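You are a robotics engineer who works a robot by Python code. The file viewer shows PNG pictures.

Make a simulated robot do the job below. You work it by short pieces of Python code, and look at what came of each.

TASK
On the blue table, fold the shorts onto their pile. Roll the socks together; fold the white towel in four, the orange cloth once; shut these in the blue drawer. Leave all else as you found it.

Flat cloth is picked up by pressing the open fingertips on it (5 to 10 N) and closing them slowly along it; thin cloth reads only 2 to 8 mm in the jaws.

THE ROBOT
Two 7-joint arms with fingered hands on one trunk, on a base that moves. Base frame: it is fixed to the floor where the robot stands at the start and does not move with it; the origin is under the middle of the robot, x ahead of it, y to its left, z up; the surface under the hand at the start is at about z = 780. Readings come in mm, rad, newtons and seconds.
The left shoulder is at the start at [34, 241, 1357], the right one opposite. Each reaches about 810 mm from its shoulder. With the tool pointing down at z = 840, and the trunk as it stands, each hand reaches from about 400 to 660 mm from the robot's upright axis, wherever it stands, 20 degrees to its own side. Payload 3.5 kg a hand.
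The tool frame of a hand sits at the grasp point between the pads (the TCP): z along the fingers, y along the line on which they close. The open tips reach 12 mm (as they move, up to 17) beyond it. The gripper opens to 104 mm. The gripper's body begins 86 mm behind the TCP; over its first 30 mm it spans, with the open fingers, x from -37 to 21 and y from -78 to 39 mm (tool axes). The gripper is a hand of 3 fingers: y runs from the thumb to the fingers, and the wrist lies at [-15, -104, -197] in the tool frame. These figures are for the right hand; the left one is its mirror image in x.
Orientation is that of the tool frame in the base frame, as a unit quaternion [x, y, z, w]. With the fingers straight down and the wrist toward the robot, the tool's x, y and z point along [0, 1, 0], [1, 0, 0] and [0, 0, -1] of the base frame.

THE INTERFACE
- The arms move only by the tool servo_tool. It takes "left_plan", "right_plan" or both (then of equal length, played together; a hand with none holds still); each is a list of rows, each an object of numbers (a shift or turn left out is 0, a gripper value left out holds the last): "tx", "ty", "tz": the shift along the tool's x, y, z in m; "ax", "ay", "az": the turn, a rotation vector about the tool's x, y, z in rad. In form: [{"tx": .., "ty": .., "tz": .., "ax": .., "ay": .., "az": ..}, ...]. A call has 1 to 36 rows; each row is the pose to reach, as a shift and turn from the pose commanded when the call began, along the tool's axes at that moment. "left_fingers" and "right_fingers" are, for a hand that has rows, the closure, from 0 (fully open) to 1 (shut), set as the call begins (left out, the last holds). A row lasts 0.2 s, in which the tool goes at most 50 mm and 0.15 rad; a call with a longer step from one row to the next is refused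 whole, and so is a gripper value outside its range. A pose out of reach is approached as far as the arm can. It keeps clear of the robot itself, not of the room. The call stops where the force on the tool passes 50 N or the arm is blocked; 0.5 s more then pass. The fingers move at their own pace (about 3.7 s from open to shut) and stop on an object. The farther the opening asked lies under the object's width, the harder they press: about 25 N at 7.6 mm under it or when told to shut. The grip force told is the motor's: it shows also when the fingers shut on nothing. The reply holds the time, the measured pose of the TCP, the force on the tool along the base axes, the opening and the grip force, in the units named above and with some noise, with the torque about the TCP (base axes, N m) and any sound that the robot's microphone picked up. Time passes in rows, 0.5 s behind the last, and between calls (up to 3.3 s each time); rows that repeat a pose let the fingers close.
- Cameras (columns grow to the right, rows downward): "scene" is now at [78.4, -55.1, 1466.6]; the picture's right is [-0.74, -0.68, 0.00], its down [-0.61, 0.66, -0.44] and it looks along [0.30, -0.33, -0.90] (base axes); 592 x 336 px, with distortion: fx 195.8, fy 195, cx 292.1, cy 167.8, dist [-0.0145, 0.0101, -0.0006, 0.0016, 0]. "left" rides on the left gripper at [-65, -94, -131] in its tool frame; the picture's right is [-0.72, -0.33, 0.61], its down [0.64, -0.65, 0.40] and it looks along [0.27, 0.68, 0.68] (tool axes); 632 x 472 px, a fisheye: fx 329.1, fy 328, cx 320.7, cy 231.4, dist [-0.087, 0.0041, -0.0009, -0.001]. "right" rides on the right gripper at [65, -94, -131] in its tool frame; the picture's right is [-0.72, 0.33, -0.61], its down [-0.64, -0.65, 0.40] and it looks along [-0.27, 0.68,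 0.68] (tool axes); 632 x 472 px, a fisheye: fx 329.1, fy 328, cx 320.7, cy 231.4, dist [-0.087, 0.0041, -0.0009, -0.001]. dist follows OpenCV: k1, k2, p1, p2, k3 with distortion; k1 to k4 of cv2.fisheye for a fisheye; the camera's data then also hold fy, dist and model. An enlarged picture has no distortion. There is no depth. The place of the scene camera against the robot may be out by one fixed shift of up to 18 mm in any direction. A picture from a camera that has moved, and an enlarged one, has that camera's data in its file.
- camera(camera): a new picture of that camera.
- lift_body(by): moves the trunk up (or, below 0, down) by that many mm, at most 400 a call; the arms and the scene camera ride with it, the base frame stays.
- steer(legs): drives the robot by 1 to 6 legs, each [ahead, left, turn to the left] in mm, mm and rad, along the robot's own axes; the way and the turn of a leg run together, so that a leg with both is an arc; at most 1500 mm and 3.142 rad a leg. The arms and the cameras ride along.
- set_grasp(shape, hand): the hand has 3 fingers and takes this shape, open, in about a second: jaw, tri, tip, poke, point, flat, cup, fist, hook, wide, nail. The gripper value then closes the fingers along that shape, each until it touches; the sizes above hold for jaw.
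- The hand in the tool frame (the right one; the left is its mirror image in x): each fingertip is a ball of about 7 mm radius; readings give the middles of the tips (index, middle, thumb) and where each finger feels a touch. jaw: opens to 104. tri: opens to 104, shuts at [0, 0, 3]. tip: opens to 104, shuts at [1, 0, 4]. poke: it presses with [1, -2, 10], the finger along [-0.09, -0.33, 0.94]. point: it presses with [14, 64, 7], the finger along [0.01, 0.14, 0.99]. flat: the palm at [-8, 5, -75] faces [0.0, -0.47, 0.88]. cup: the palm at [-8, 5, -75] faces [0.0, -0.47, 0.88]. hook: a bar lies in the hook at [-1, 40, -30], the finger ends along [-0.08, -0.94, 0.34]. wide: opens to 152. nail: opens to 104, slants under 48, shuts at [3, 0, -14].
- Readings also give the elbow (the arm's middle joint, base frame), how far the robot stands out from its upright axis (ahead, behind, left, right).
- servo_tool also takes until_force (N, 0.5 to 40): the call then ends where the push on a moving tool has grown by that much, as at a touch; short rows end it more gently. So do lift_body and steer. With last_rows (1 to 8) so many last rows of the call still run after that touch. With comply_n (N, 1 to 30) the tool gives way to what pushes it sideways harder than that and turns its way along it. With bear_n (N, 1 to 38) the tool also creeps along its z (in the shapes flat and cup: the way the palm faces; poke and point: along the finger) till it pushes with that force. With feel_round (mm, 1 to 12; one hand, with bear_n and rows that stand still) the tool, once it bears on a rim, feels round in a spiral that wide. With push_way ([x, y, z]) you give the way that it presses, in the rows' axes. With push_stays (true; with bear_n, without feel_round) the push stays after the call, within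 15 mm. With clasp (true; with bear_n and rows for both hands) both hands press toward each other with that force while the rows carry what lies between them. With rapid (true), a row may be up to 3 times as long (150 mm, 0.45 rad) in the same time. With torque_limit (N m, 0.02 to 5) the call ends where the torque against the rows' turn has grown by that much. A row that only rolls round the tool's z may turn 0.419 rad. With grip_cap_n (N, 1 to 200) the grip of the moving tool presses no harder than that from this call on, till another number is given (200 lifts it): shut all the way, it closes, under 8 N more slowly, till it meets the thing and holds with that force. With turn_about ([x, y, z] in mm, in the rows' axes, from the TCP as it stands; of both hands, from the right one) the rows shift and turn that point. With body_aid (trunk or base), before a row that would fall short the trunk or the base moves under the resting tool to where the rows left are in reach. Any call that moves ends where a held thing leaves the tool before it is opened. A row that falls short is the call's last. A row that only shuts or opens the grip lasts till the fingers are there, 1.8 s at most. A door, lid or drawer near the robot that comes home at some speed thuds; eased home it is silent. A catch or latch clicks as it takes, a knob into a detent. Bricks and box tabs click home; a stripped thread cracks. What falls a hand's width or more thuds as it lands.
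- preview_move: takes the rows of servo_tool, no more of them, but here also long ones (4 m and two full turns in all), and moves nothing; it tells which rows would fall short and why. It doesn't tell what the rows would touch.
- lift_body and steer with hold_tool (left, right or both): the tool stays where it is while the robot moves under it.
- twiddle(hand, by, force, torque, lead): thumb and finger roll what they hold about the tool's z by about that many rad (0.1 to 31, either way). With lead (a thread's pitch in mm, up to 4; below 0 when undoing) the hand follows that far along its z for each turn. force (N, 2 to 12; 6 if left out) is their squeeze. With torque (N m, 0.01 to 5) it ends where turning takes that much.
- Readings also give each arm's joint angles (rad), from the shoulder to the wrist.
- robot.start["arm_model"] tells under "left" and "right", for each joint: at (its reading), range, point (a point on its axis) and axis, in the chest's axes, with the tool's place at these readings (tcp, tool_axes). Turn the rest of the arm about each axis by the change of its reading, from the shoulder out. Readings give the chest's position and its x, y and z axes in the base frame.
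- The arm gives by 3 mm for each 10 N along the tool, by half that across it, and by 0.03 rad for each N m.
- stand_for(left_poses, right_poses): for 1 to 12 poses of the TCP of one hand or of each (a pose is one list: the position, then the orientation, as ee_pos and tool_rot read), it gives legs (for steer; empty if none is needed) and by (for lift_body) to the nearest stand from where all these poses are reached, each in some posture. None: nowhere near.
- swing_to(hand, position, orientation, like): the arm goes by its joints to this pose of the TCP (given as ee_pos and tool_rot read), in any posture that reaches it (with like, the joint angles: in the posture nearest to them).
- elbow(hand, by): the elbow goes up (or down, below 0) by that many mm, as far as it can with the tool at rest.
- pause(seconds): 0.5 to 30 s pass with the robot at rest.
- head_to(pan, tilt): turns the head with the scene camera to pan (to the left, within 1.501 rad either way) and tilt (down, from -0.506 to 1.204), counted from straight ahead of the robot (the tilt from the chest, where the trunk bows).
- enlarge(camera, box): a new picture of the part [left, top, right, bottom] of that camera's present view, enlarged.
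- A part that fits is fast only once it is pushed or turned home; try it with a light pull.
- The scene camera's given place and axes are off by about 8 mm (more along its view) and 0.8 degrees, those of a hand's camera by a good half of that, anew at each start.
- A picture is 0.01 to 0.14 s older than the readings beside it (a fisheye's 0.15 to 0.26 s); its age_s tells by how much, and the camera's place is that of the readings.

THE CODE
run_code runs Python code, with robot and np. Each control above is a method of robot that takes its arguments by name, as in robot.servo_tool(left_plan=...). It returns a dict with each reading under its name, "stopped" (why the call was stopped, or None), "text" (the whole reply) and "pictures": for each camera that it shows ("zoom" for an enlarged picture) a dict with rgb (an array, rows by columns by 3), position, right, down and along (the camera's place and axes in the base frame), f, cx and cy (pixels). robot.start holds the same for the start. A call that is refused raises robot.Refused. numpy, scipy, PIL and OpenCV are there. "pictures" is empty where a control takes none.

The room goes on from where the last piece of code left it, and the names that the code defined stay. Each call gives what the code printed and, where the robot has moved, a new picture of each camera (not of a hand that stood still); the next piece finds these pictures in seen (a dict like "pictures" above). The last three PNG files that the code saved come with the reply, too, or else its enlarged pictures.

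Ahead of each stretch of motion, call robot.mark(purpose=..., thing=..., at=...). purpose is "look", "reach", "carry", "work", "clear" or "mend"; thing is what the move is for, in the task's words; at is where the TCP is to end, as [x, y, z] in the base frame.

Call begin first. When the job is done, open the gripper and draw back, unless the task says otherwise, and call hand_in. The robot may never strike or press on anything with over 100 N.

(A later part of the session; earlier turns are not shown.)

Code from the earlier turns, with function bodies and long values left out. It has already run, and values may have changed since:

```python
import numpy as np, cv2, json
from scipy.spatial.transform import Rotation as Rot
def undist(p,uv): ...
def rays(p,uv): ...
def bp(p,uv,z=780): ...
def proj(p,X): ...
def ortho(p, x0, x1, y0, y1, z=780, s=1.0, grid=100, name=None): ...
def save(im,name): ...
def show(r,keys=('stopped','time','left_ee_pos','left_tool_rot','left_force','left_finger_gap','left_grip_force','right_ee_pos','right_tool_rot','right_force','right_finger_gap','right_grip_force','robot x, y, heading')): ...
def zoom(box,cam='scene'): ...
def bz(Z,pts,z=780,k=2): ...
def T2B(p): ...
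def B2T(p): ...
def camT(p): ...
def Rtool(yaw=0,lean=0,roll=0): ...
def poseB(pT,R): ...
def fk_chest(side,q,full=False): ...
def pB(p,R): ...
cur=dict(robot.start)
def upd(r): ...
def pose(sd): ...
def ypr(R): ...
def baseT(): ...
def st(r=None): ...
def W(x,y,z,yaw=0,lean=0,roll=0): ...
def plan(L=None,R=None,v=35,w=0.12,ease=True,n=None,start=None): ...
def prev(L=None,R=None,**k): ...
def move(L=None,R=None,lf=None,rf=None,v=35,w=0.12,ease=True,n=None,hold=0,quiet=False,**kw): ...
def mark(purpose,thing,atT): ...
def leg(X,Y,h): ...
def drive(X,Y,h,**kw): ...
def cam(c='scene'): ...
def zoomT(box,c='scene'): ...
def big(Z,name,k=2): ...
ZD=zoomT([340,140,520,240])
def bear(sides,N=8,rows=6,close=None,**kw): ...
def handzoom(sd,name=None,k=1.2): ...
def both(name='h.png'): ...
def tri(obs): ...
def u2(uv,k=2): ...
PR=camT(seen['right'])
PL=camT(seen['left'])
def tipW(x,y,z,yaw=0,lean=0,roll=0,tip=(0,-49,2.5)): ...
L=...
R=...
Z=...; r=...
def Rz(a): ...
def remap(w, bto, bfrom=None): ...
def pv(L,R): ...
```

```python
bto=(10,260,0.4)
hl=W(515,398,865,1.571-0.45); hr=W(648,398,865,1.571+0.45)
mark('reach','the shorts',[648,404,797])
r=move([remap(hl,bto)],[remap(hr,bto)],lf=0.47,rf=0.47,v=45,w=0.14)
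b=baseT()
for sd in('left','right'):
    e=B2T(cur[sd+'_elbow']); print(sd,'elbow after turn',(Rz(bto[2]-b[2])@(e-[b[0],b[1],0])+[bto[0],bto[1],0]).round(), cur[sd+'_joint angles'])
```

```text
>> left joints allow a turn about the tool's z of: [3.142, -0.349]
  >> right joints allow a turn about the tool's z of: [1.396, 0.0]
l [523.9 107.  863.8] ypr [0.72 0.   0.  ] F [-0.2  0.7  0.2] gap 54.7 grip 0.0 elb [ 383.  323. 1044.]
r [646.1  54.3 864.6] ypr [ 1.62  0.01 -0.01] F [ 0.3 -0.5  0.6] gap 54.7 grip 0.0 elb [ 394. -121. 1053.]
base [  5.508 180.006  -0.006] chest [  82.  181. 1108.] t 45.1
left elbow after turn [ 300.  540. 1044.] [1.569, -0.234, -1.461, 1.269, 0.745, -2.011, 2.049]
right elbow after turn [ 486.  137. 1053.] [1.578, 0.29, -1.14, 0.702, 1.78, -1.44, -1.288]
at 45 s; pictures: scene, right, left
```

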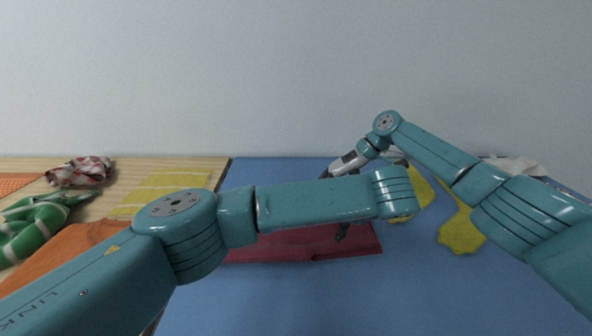

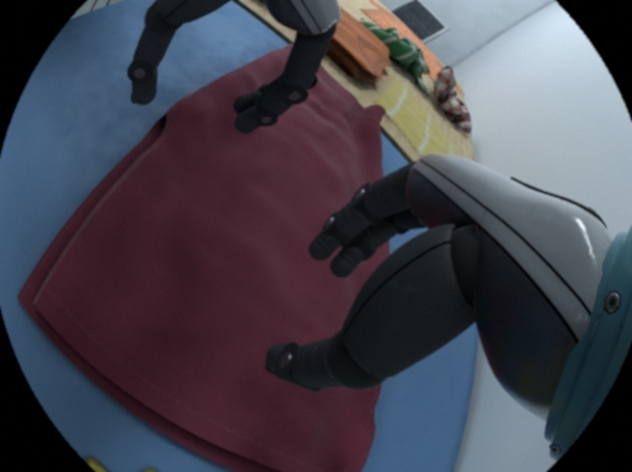

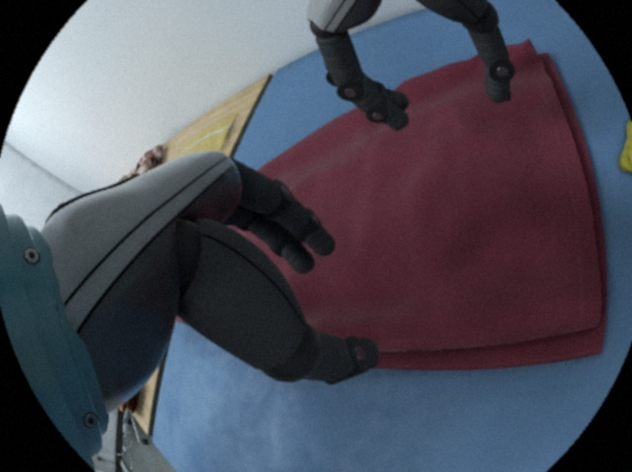

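```python
r=drive(*bto)
PL=cam('left'); PR=cam('right')
save(np.hstack([ortho(PL,420,740,280,500,z=787,s=2.5,grid=50),ortho(PR,420,740,280,500,z=787,s=2.5,grid=50)]),'o1.png')
```

```text
l [515.7 396.1 863.9] ypr [ 1.12  0.   -0.  ] F [-0.6  0.1  0. ] gap 54.7 grip 0.0 elb [ 302.  540. 1043.]
r [648.6 394.9 864.7] ypr [ 2.01  0.01 -0.  ] F [0.1 0.3 0.8] gap 54.7 grip 0.1 elb [ 484.  135. 1053.]
base [  8.414 261.424   0.399] chest [  80.  293. 1108.] t 47.0
at 47 s; pictures: scene, right, left, o1.png
```

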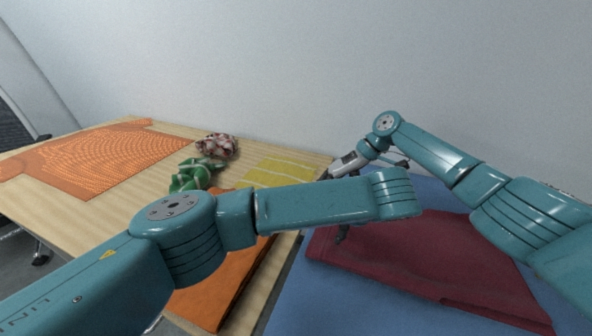

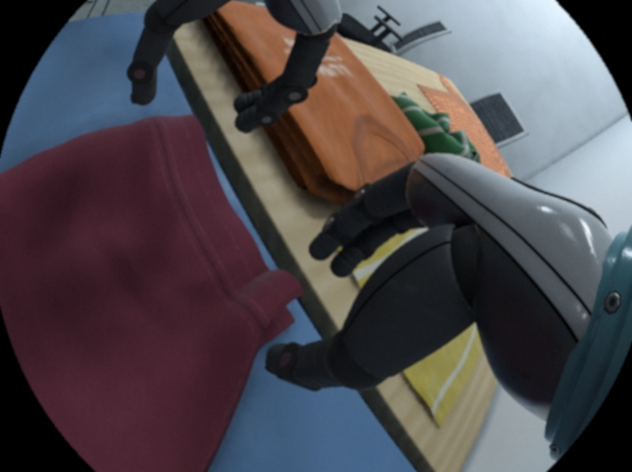

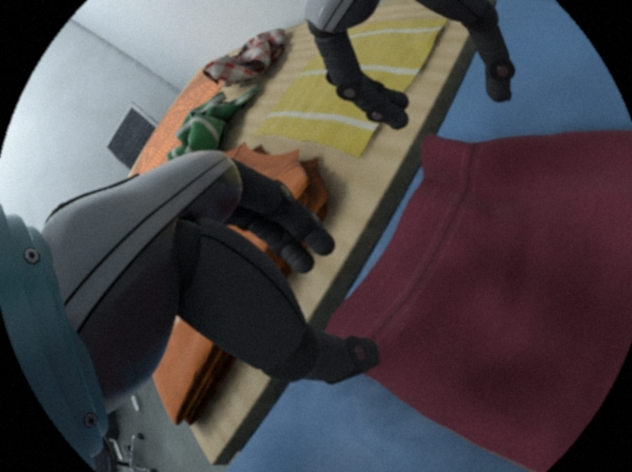

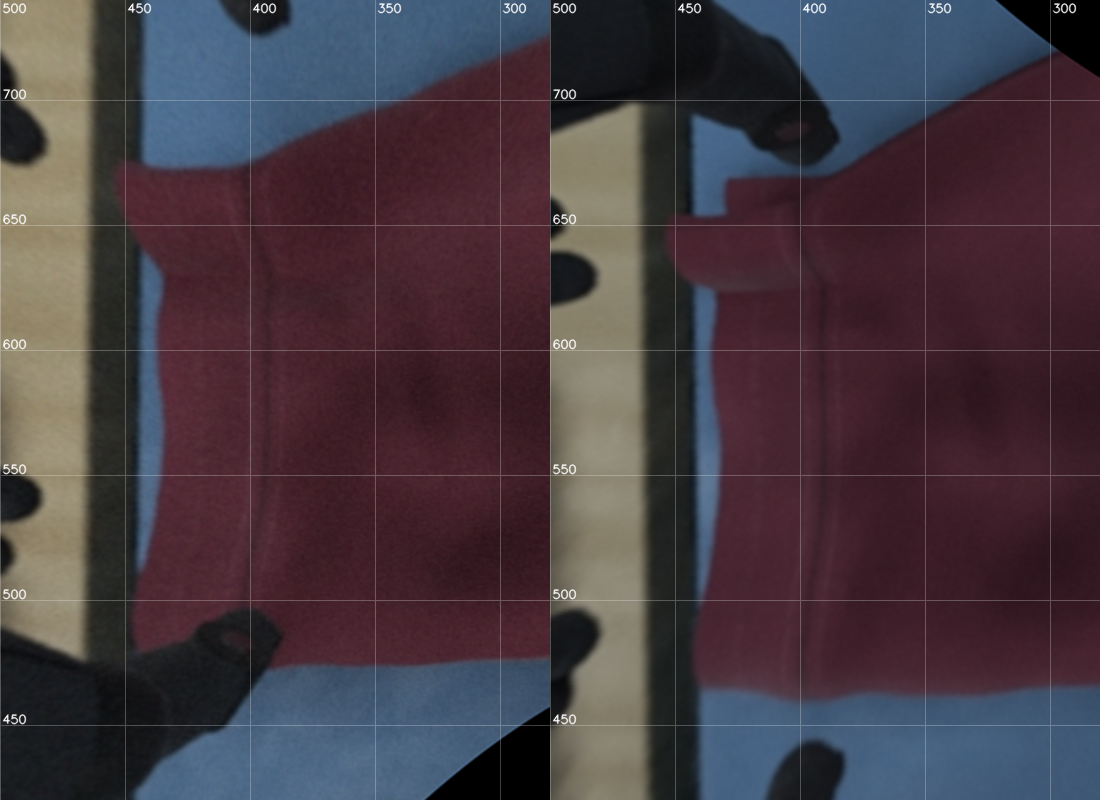

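```python
L=[W(508,397,812,1.121)]; R=[W(647,397,812,2.02)]
prev(L,R,v=25)
r=move(L,R,v=25)
r=bear(['left','right'],9,rows=8)
both('h0.png')
```

```text
5 rows: every row is in reach
left fingertips at the last pose, as now bent (base frame): [[644.0, 215.0, 808.0], [632.0, 227.0, 808.0], [589.0, 171.0, 809.0]]
right fingertips at the last pose, as now bent (base frame): [[736.0, 180.0, 808.0], [753.0, 182.0, 808.0], [748.0, 112.0, 809.0]]
  >> left joints allow a turn about the tool's z of: [3.142, -0.349]
  >> right joints allow a turn about the tool's z of: [1.571, 0.0]
l [508.6 397.5 811.9] ypr [ 1.12  0.   -0.  ] F [-0.5  0.2  0.2] gap 54.7 grip 0.0 elb [ 300.  545. 1035.]
r [646.9 396.7 812. ] ypr [ 2.02 -0.   -0.  ] F [0.3 0.1 0.7] gap 54.7 grip 0.1 elb [ 477.  149. 1032.]
base [  8.438 261.647   0.399] chest [  80.  293. 1108.] t 48.3
  >> left_mean force: [0.05, 0.22, 3.67]
  >> right_mean force: [0.37, -0.42, 3.24]
  >> left joints allow a turn about the tool's z of: [1.92, -0.349]
  >> right joints allow a turn about the tool's z of: [1.745, 0.0]
l [508.2 396.9 794.8] ypr [ 1.12  0.   -0.  ] F [0.3 1.2 9. ] gap 55.1 grip 0.0 elb [ 298.  543. 1025.]
r [646.8 397.9 795.2] ypr [ 2.02  0.   -0.01] F [ 0.5 -0.3  7.2] gap 54.0 grip 0.0 elb [ 474.  158. 1026.]
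base [  8.438 261.647   0.399] chest [  79.  293. 1108.] t 50.5
at 50 s; pictures: scene, right, left, h0.png
```

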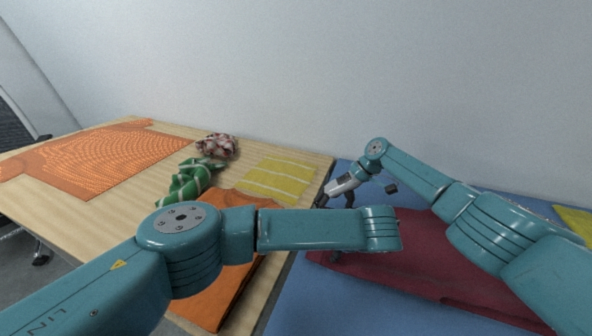

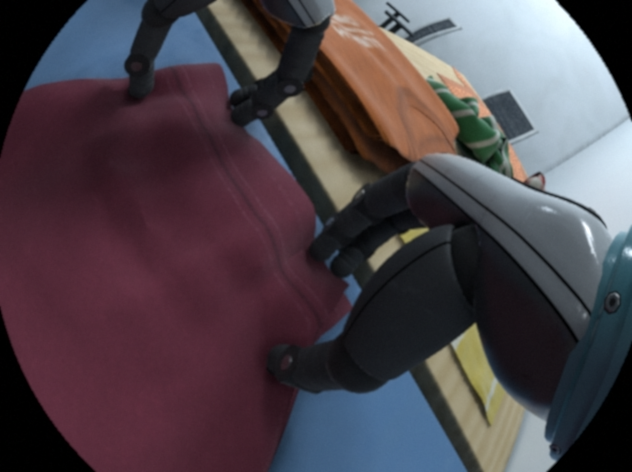

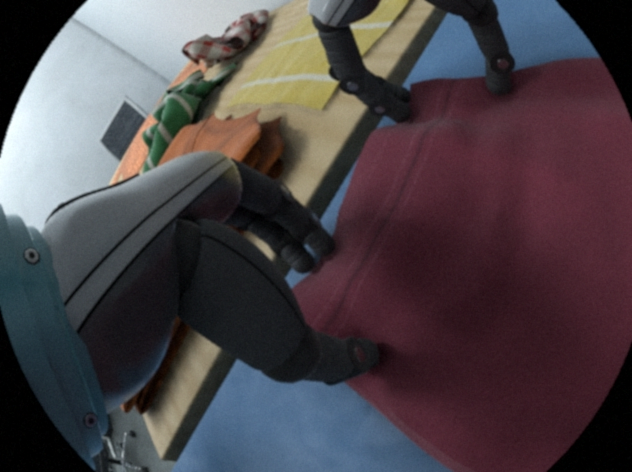

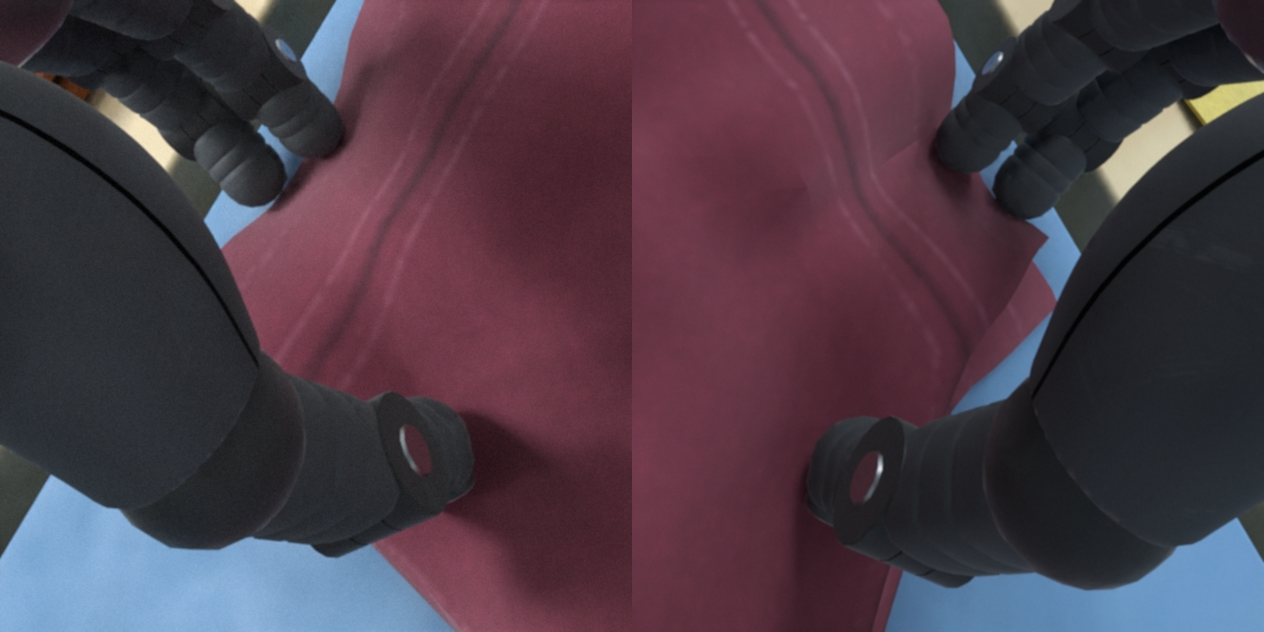

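```python
r=bear(['left','right'],9,rows=12,close=1.0)
print(cur['left_fingertips'],cur['right_fingertips'])
both('h0.png')
mark('carry','the shorts',[650,380,870])
L=[W(505,385,870,1.121)]; R=[W(650,385,870,2.02)]
r=move(L,R,v=22)
both('h1.png')
```

```text
>> left_mean force: [3.87, 0.37, 9.98]
  >> right_mean force: [-3.78, 1.77, 8.97]
  >> left joints allow a turn about the tool's z of: [1.92, -0.349]
  >> right joints allow a turn about the tool's z of: [1.571, 0.0]
l [509.5 398.1 795.8] ypr [ 1.12  0.   -0.01] F [2.5 1.3 8.9] gap 1.1 grip 25.3 elb [ 298.  543. 1025.]
r [645.4 399.3 796. ] ypr [ 2.03  0.   -0.  ] F [-4.4  0.5  9.7] gap 0.0 grip 24.5 elb [ 473.  160. 1027.]
base [  8.438 261.647   0.399] chest [  79.  293. 1108.] t 55.6
[[-7.4, 5.2, 3.4], [12.0, 1.3, 4.6], [-3.0, -14.2, 2.5]] [[5.2, 5.9, 4.1], [-11.5, -1.4, 2.3], [3.4, -9.5, 2.4]]
  >> left joints allow a turn about the tool's z of: [3.316, -0.349]
  >> right joints allow a turn about the tool's z of: [1.571, -0.175]
l [507.6 384.3 865.5] ypr [ 1.13  0.   -0.  ] F [ 9.3 -0.1 -1.2] gap 0.0 grip 25.0 elb [ 307.  537. 1076.]
r [648.7 384.2 865.1] ypr [2.02 0.   0.01] F [-9.5 -0.5  0. ] gap 0.0 grip 25.3 elb [ 485.  129. 1050.]
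base [  8.438 261.647   0.399] chest [  80.  293. 1108.] t 57.3
at 57 s; pictures: scene, right, left, h0.png, h1.png
```

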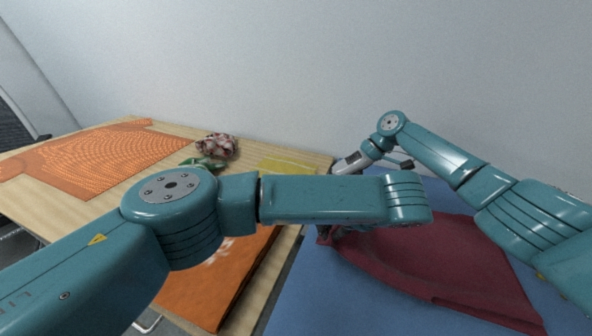

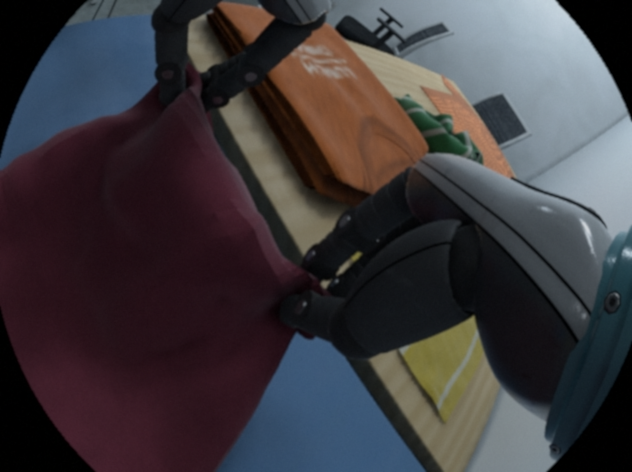

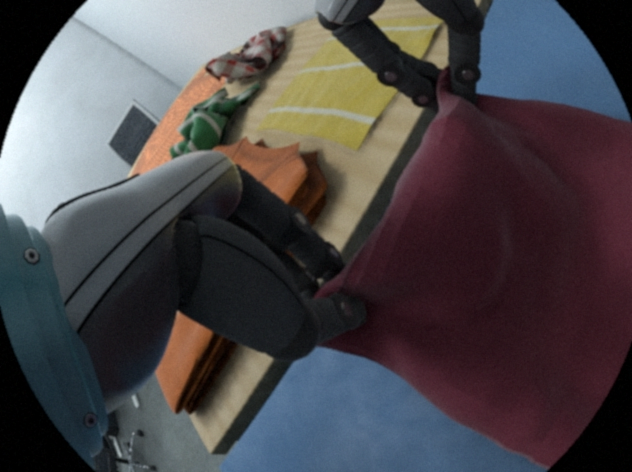

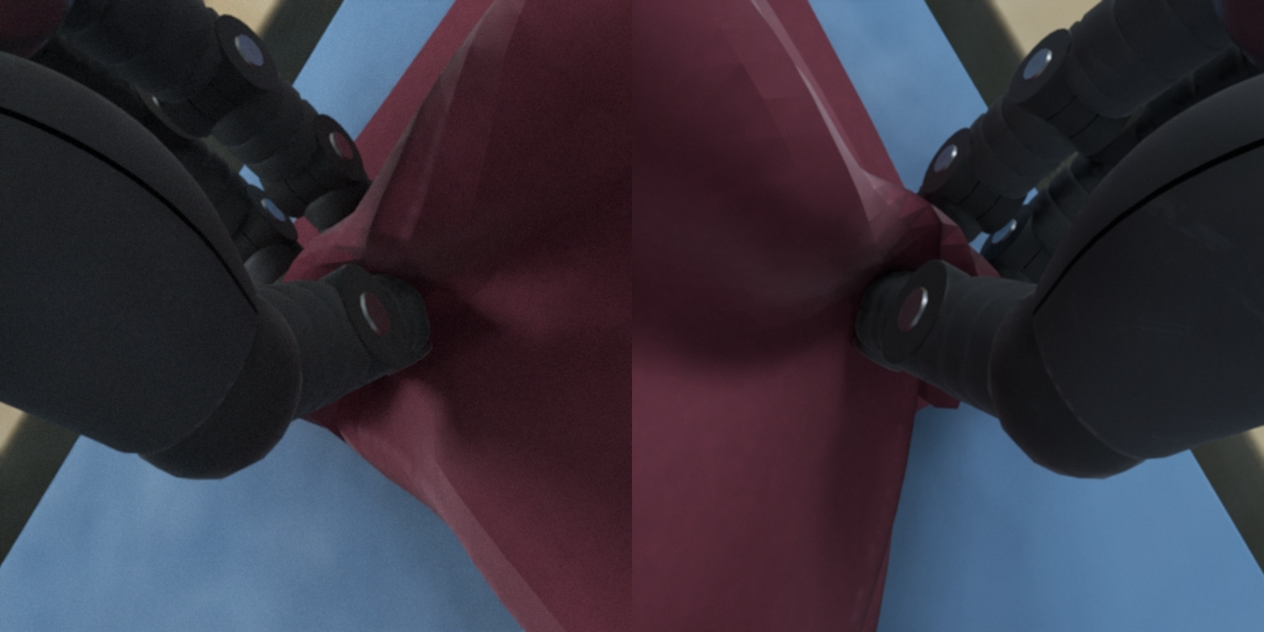

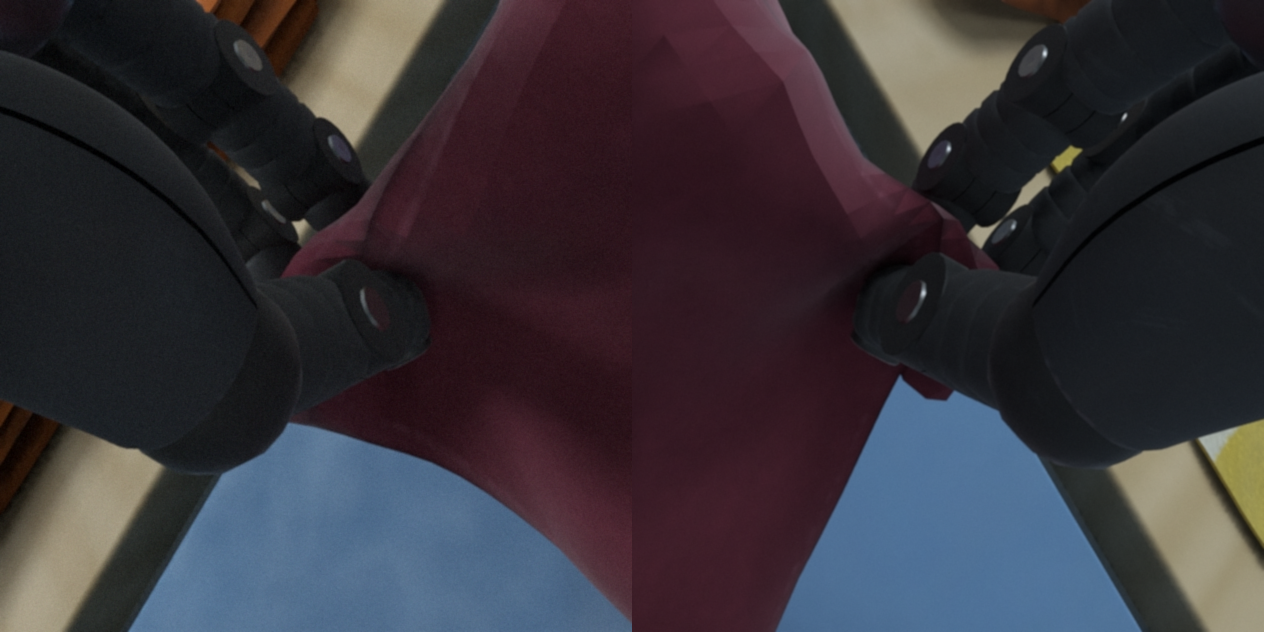

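```python
R0=np.array([[0,1,0],[1,0,0],[0,0,-1.]])
def pair(x,y,z,psi=0,lam=0,half=66,toe=0.45,dz=0):
    M=Rz(psi)@Rot.from_euler('y',-lam).as_matrix(); c=np.array([x,y,z],float)
    return (c+M@np.array([0,half,0])+[0,0,dz],M@Rz(-toe)@R0),(c+M@np.array([0,-half,0])-[0,0,dz],M@Rz(toe)@R0)
def pairs(ws):
    return [w[0] for w in ws],[w[1] for w in ws]
L,R=pairs([pair(572,372,895,1.55,0,65),pair(540,335,970,1.35,0.1,65)])
r=prev(L,R,v=28)
if 'every row' in r['text']:
    r=move(L,R,v=28)
    r=upd(robot.lift_body(by=170)); st(r)
```

```text
7 rows: every row is in reach
left fingertips at the last pose, as now bent (base frame): [[575.0, 159.0, 966.0], [560.0, 172.0, 966.0], [557.0, 152.0, 967.0]]
right fingertips at the last pose, as now bent (base frame): [[673.0, 97.0, 966.0], [690.0, 86.0, 968.0], [673.0, 81.0, 967.0]]
  >> left joints allow a turn about the tool's z of: [3.316, -0.349]
  >> right joints allow a turn about the tool's z of: [3.84, -1.571]
l [474.  349.1 970.5] ypr [0.89 0.08 0.05] F [ 0.6 -0.1 -1.7] gap 0.0 grip 25.1 elb [ 298.  521. 1179.]
r [605.1 320.6 970.6] ypr [ 1.8   0.09 -0.05] F [-0.   0.3 -0.3] gap 0.0 grip 24.6 elb [ 479.   -5. 1061.]
base [  8.438 261.647   0.399] chest [  80.  293. 1108.] t 59.3
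l [ 475.   349.5 1139. ] ypr [0.89 0.08 0.05] F [ 0.2 -0.3 -1.9] gap 0.0 grip 24.3 elb [ 261.  503. 1298.]
r [ 605.5  320.1 1139. ] ypr [ 1.8   0.09 -0.05] F [-0.1 -0.3 -0.8] gap 0.0 grip 24.9 elb [ 438.   49. 1205.]
base [  8.532 261.681   0.399] chest [  34.  273. 1278.] t 62.1
at 62 s; pictures: scene, right, left
```

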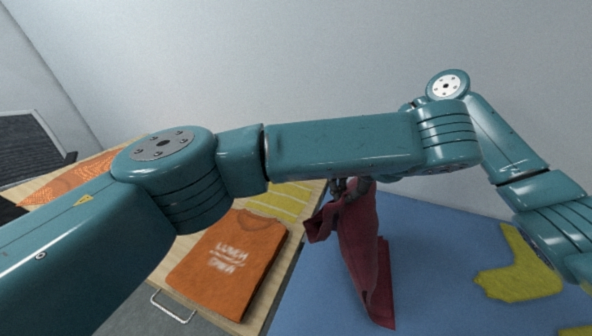

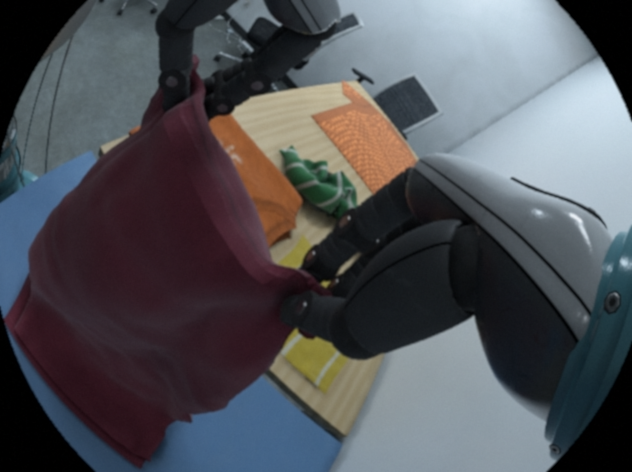

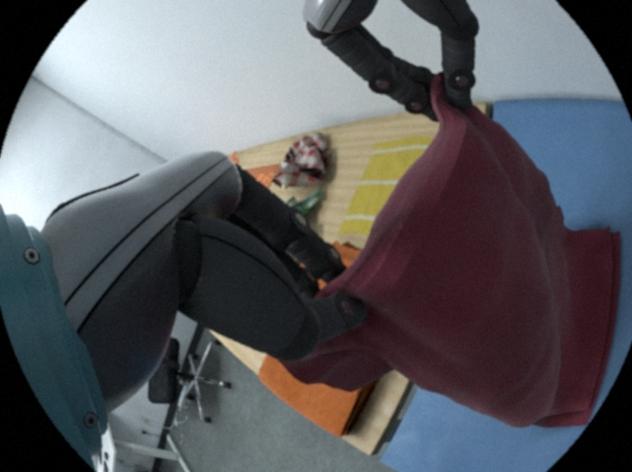

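```python
st()
Z=zoomT([270,160,430,335]); big(Z,'b0.png')
Zl=zoomT([240,230,480,430],'left'); Zr=zoomT([100,40,380,340],'right')
save(np.hstack([Zl['rgb'],Zr['rgb']]),'b1.png')
```

```text
l [ 475.   349.5 1139. ] ypr [0.89 0.08 0.05] F [ 0.2 -0.3 -1.9] gap 0.0 grip 24.3 elb [ 261.  503. 1298.]
r [ 605.5  320.1 1139. ] ypr [ 1.8   0.09 -0.05] F [-0.1 -0.3 -0.8] gap 0.0 grip 24.9 elb [ 438.   49. 1205.]
base [  8.532 261.681   0.399] chest [  34.  273. 1278.] t 62.1
at 63 s; pictures: b0.png, b1.png
```

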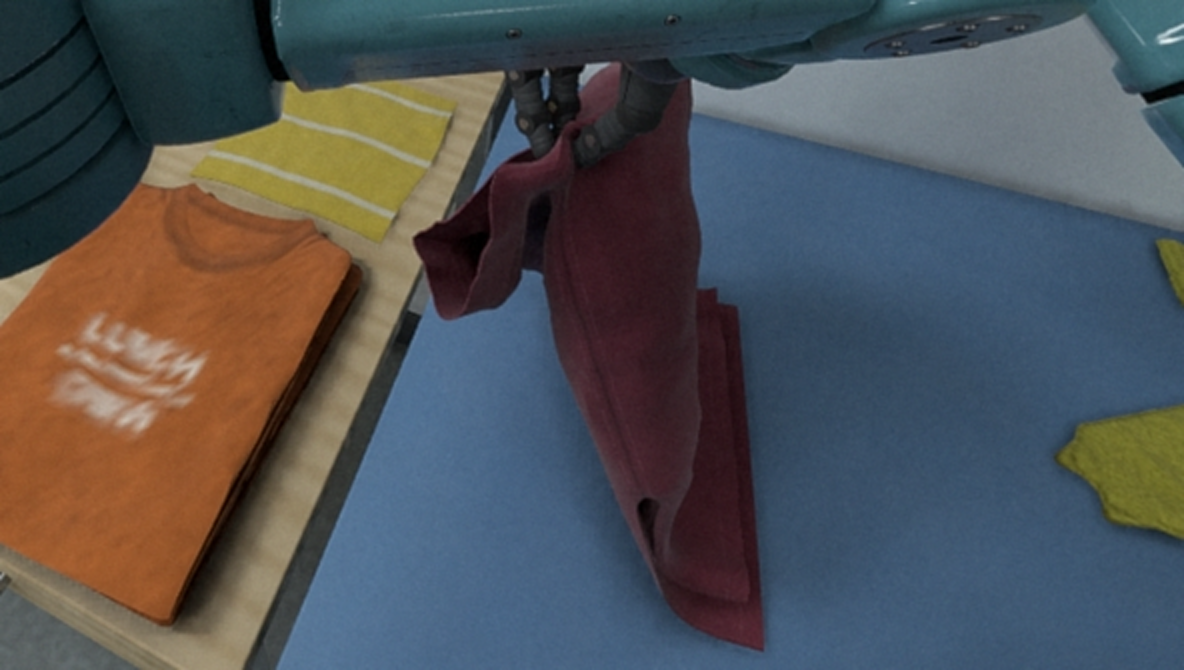

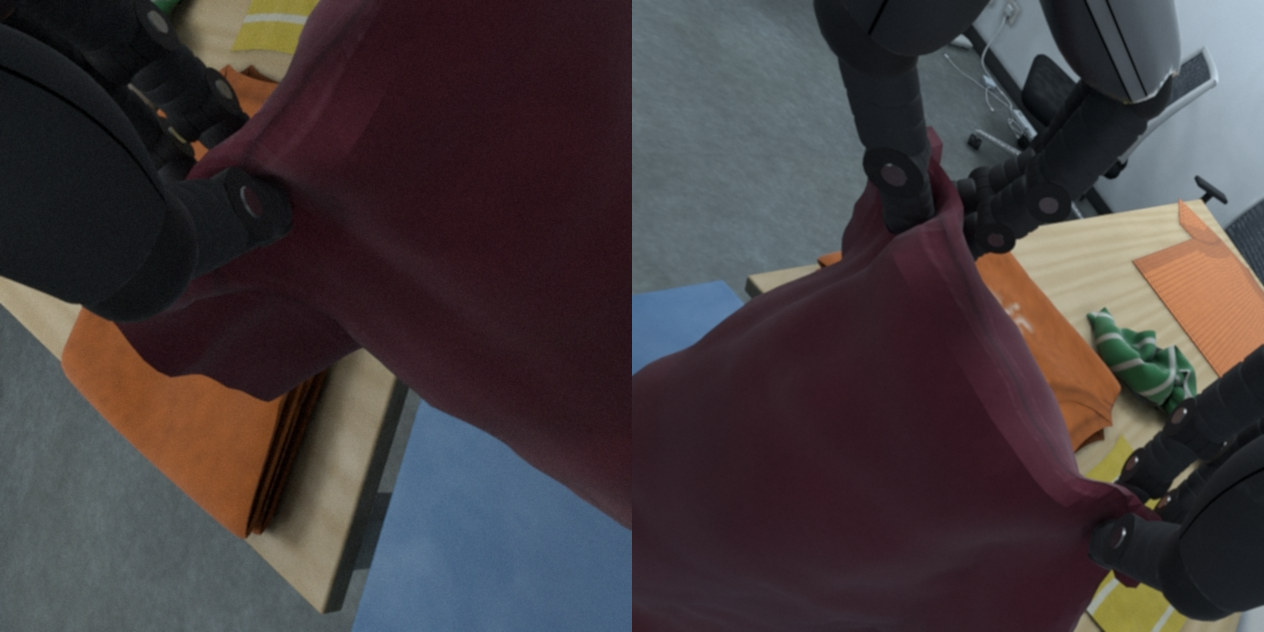

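```python
mark('mend','the shorts',[640,134,1240])
L,R=pairs([pair(538,325,1215,1.2,0.2,65),pair(540,312,1268,0.8,0.4,65),pair(548,318,1272,0.42,0.55,65)])
r=prev(L,R,v=30,w=0.09)
if 'every row' in r['text']:
    r=move(L,R,v=30,w=0.09)
    r=drive(-100,250,0)
```

```text
15 rows: every row is in reach
left fingertips at the last pose, as now bent (base frame): [[624.0, 164.0, 1271.0], [625.0, 181.0, 1272.0], [609.0, 172.0, 1264.0]]
right fingertips at the last pose, as now bent (base frame): [[631.0, 52.0, 1271.0], [632.0, 32.0, 1272.0], [621.0, 42.0, 1266.0]]
  >> left joints allow a turn about the tool's z of: [2.094, -1.396]
  >> right joints allow a turn about the tool's z of: [0.873, -3.491]
l [ 521.4  376.4 1272.6] ypr [-0.1   0.48  0.26] F [ 0.1  1.3 -2.7] gap 0.0 grip 25.0 elb [ 214.  610. 1400.]
r [ 573.8  259.4 1273.6] ypr [ 0.94  0.49 -0.27] F [-0.6  0.2  1.2] gap 0.0 grip 24.9 elb [ 410.  -61. 1195.]
base [  8.438 261.647   0.399] chest [  33.  273. 1278.] t 66.2
l [ 417.5  155.8 1273.5] ypr [-0.5   0.48  0.26] F [ 0.9  1.  -2.7] gap 0.0 grip 24.5 elb [ 225.  490. 1400.]
r [ 420.1   26.9 1273.5] ypr [ 0.54  0.49 -0.27] F [-0.5  0.3  0.7] gap 0.0 grip 25.1 elb [ 145. -204. 1195.]
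base [-99.97  251.636   0.   ] chest [ -73.  251. 1278.] t 68.3
at 69 s; pictures: scene, right, left
```

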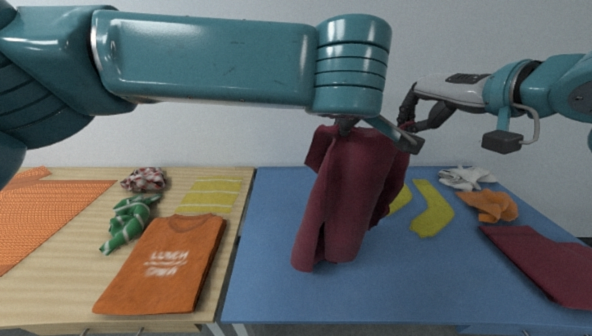

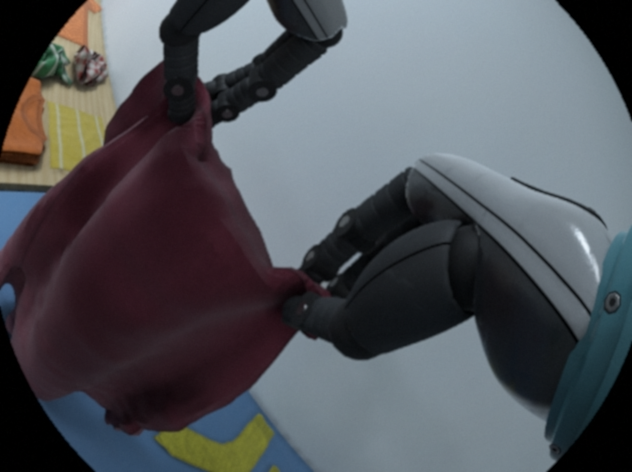

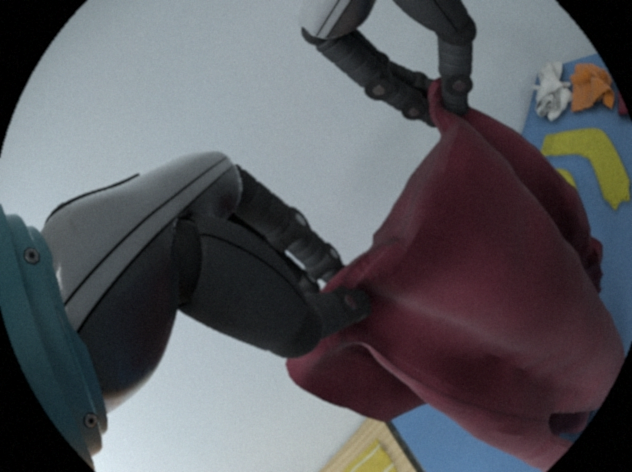

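```python
Z=zoomT([220,100,480,290]); big(Z,'b0.png')
Zl=zoomT([330,100,632,472],'left'); Zr=zoomT([0,100,330,460],'right')
save(np.hstack([Zl['rgb'],Zr['rgb']]),'b1.png')
```

```text
at 73 s; pictures: b0.png, b1.png
```

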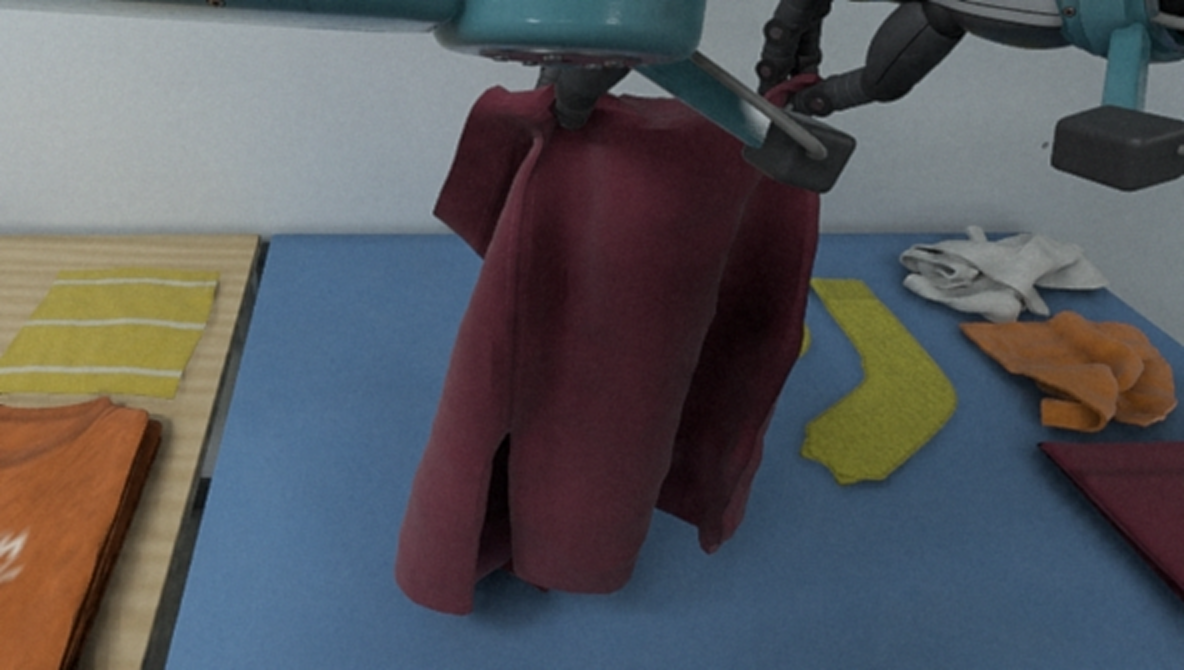

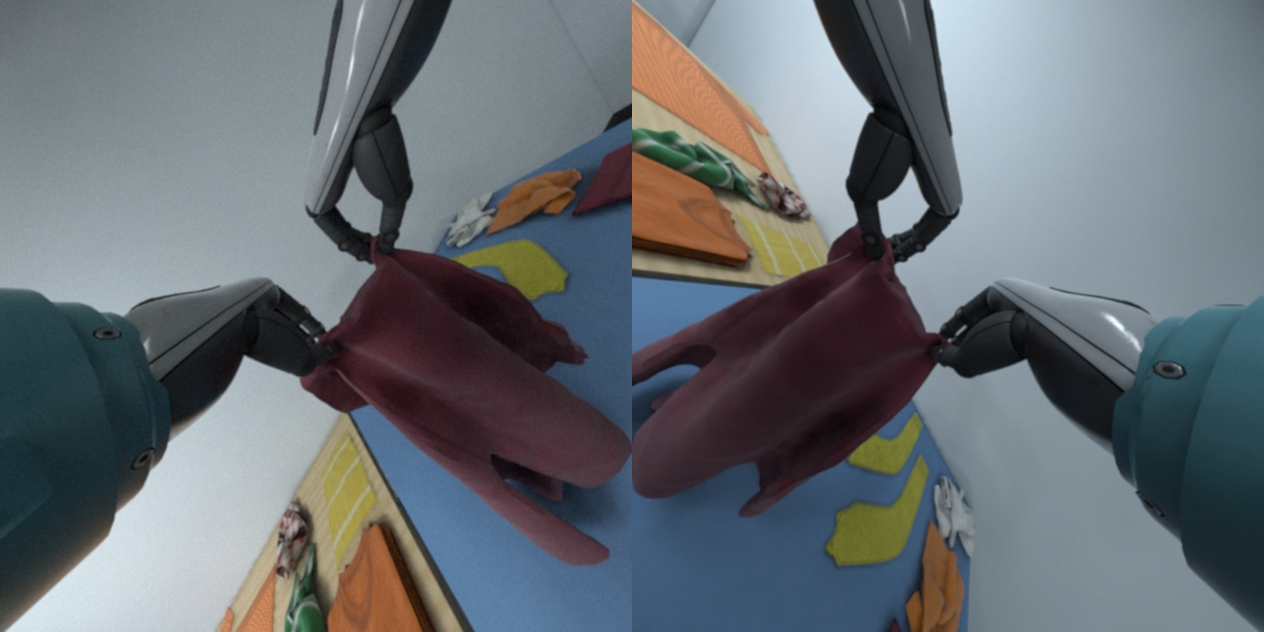

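```python
r=drive(-35,215,0)
L,R=pairs([pair(640,150,1272,0,0.7,65),pair(745,200,1255,0,0.8,65)])
r=prev(L,R,v=35)
if 'every row' in r['text']:
    r=move(L,R,v=35,hold=3)
    Z=zoomT([160,90,440,290]); big(Z,'b0.png')
    L,R=pairs([pair(690,200,1205,0,0.75,65),pair(560,200,1090,0,0.6,65),pair(375,200,915,0,0.4,65)])
    prev(L,R,v=28)
```

```text
l [ 482.3  118.3 1273.5] ypr [-0.5   0.49  0.26] F [ 0.1  1.1 -2.6] gap 0.0 grip 24.9 elb [ 290.  453. 1400.]
r [ 484.9  -10.3 1273.6] ypr [ 0.54  0.49 -0.27] F [-0.2 -0.2  0.9] gap 0.0 grip 24.7 elb [ 209. -241. 1195.]
base [-35.232 214.682  -0.003] chest [  -8.  214. 1278.] t 77.8
11 rows: every row is in reach
left fingertips at the last pose, as now bent (base frame): [[793.0, -20.0, 1254.0], [799.0, -3.0, 1255.0], [783.0, -11.0, 1244.0]]
right fingertips at the last pose, as now bent (base frame): [[753.0, -127.0, 1253.0], [746.0, -145.0, 1254.0], [740.0, -133.0, 1246.0]]
  >> left_mean force: [1.55, 1.09, -3.22]
  >> right_mean force: [-0.39, 0.19, 1.42]
  >> left joints allow a turn about the tool's z of: [0.175, -1.047]
  >> right joints allow a turn about the tool's z of: [1.222, -0.524]
l [ 745.6  264.7 1254.2] ypr [-0.6   0.7   0.42] F [ 0.8  1.5 -3. ] gap 0.0 grip 25.2 elb [ 313.  481. 1321.]
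r [ 746.1  134.9 1253.9] ypr [ 0.61  0.7  -0.41] F [-0.7 -0.1  1.2] gap 0.0 grip 24.9 elb [ 311.  -43. 1229.]
base [-34.974 214.564  -0.003] chest [  -7.  213. 1278.] t 81.0
20 rows: every row is in reach
left fingertips at the last pose, as now bent (base frame): [[446.0, 108.0, 911.0], [453.0, 126.0, 912.0], [433.0, 119.0, 908.0]]
right fingertips at the last pose, as now bent (base frame): [[406.0, 3.0, 911.0], [399.0, -16.0, 912.0], [391.0, -2.0, 908.0]]
at 82 s; pictures: scene, right, left, b0.png
```

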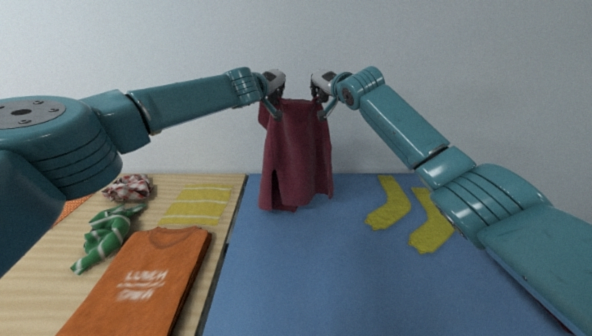

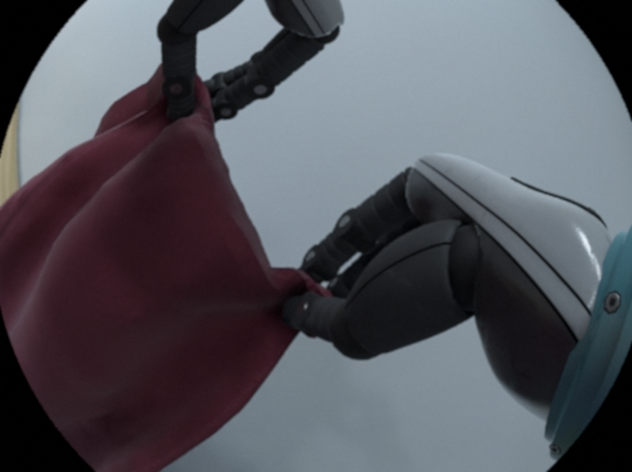

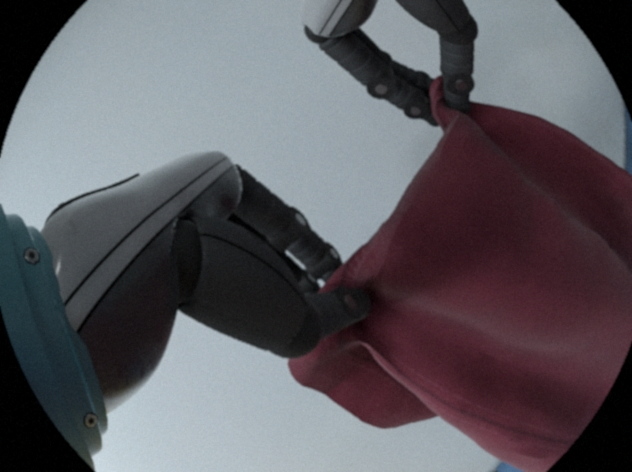

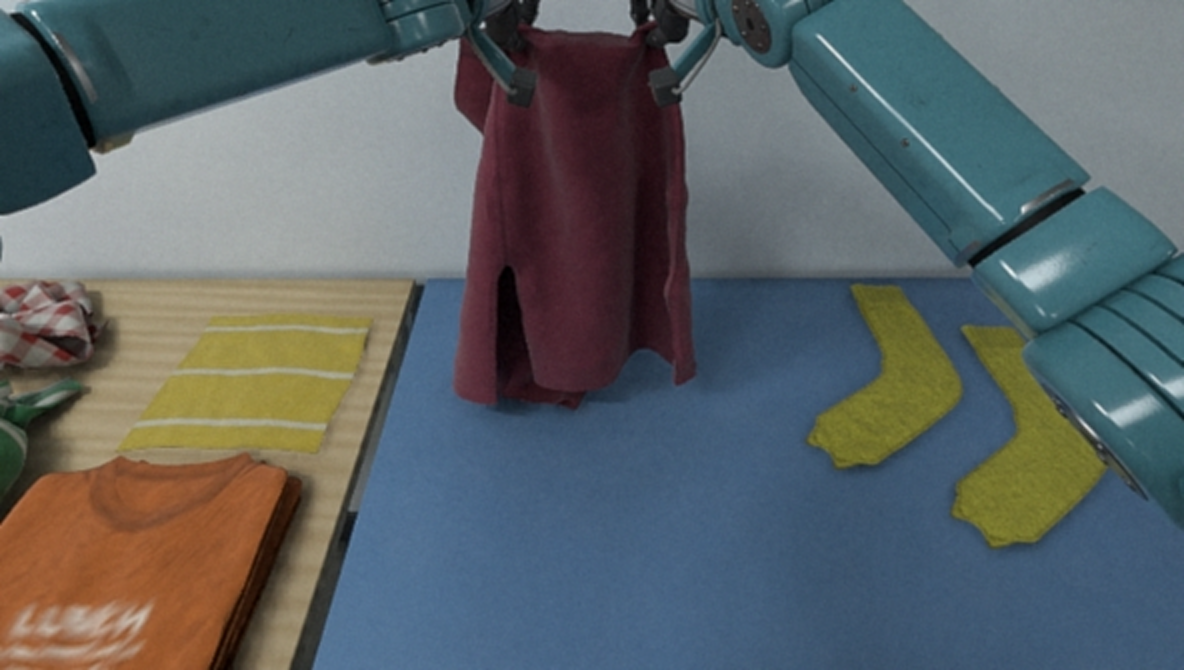

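```python
mark('mend','the shorts',[375,120,915])
L,R=pairs([pair(680,195,1205,0,0.75,65),pair(550,188,1090,0,0.6,65),pair(375,185,915,0,0.4,65)])
r=move(L,R,v=28)
Z=zoomT([160,130,440,320]); big(Z,'b0.png')
```

```text
>> left joints allow a turn about the tool's z of: [1.396, -1.396]
  >> right joints allow a turn about the tool's z of: [1.047, -5.061]
l [376.5 249.9 913.7] ypr [-0.49  0.36  0.18] F [ 0.8  0.8 -1.1] gap 0.0 grip 25.4 elb [ 259.  574. 1144.]
r [375.3 120.5 914.1] ypr [ 0.48  0.36 -0.19] F [0.4 0.7 1.6] gap 0.0 grip 24.9 elb [  72. -173. 1017.]
base [-34.974 214.564  -0.003] chest [  -7.  213. 1278.] t 86.9
at 87 s; pictures: scene, right, left, b0.png
```

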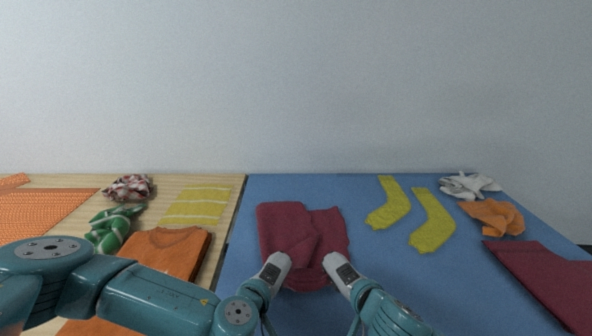

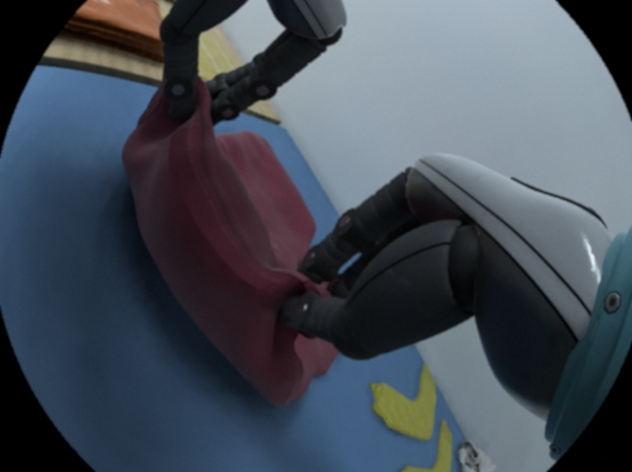

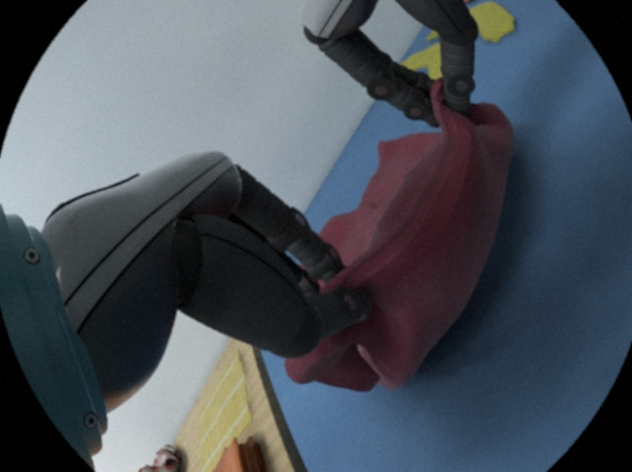

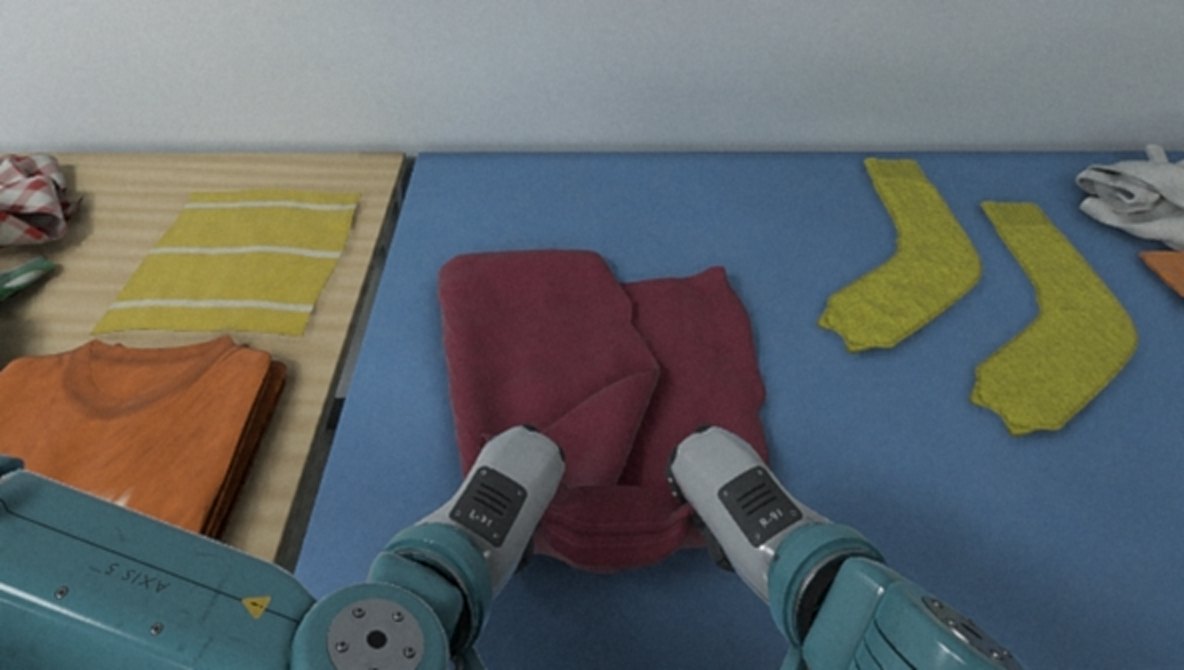

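```python
r=drive(-120,212,0)
L,R=pairs([pair(268,183,860,0,0.35,65),pair(256,183,812,0,0.3,65)])
r=prev(L,R,v=22)
if 'every row' in r['text']:
    r=move(L,R,v=22)
    Z=zoomT([160,150,440,335]); big(Z,'b0.png')
```

```text
l [290.1 248.2 914.4] ypr [-0.48  0.36  0.18] F [ 0.7  1.  -1.5] gap 0.0 grip 25.4 elb [ 172.  572. 1145.]
r [289.6 118.8 914.6] ypr [ 0.48  0.36 -0.19] F [-0.4  0.8  1.7] gap 0.0 grip 25.0 elb [ -13. -175. 1017.]
base [-122.191  211.259    0.001] chest [ -93.  211. 1278.] t 88.5
7 rows: every row is in reach
left fingertips at the last pose, as now bent (base frame): [[327.0, 135.0, 808.0], [333.0, 153.0, 809.0], [315.0, 145.0, 806.0]]
right fingertips at the last pose, as now bent (base frame): [[288.0, 28.0, 809.0], [281.0, 10.0, 810.0], [273.0, 23.0, 807.0]]
  >> left joints allow a turn about the tool's z of: [1.396, -1.745]
  >> right joints allow a turn about the tool's z of: [1.047, -4.887]
l [256.1 248.  812.7] ypr [-0.47  0.27  0.13] F [0.2 0.9 2.3] gap 0.0 grip 25.1 elb [ 150.  556. 1098.]
r [255.9 118.5 811.9] ypr [ 0.47  0.27 -0.13] F [0.  0.  1.4] gap 0.0 grip 24.8 elb [ -48. -167. 1006.]
base [-122.601  211.214    0.001] chest [ -93.  211. 1277.] t 90.7
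at 91 s; pictures: scene, right, left, b0.png
```

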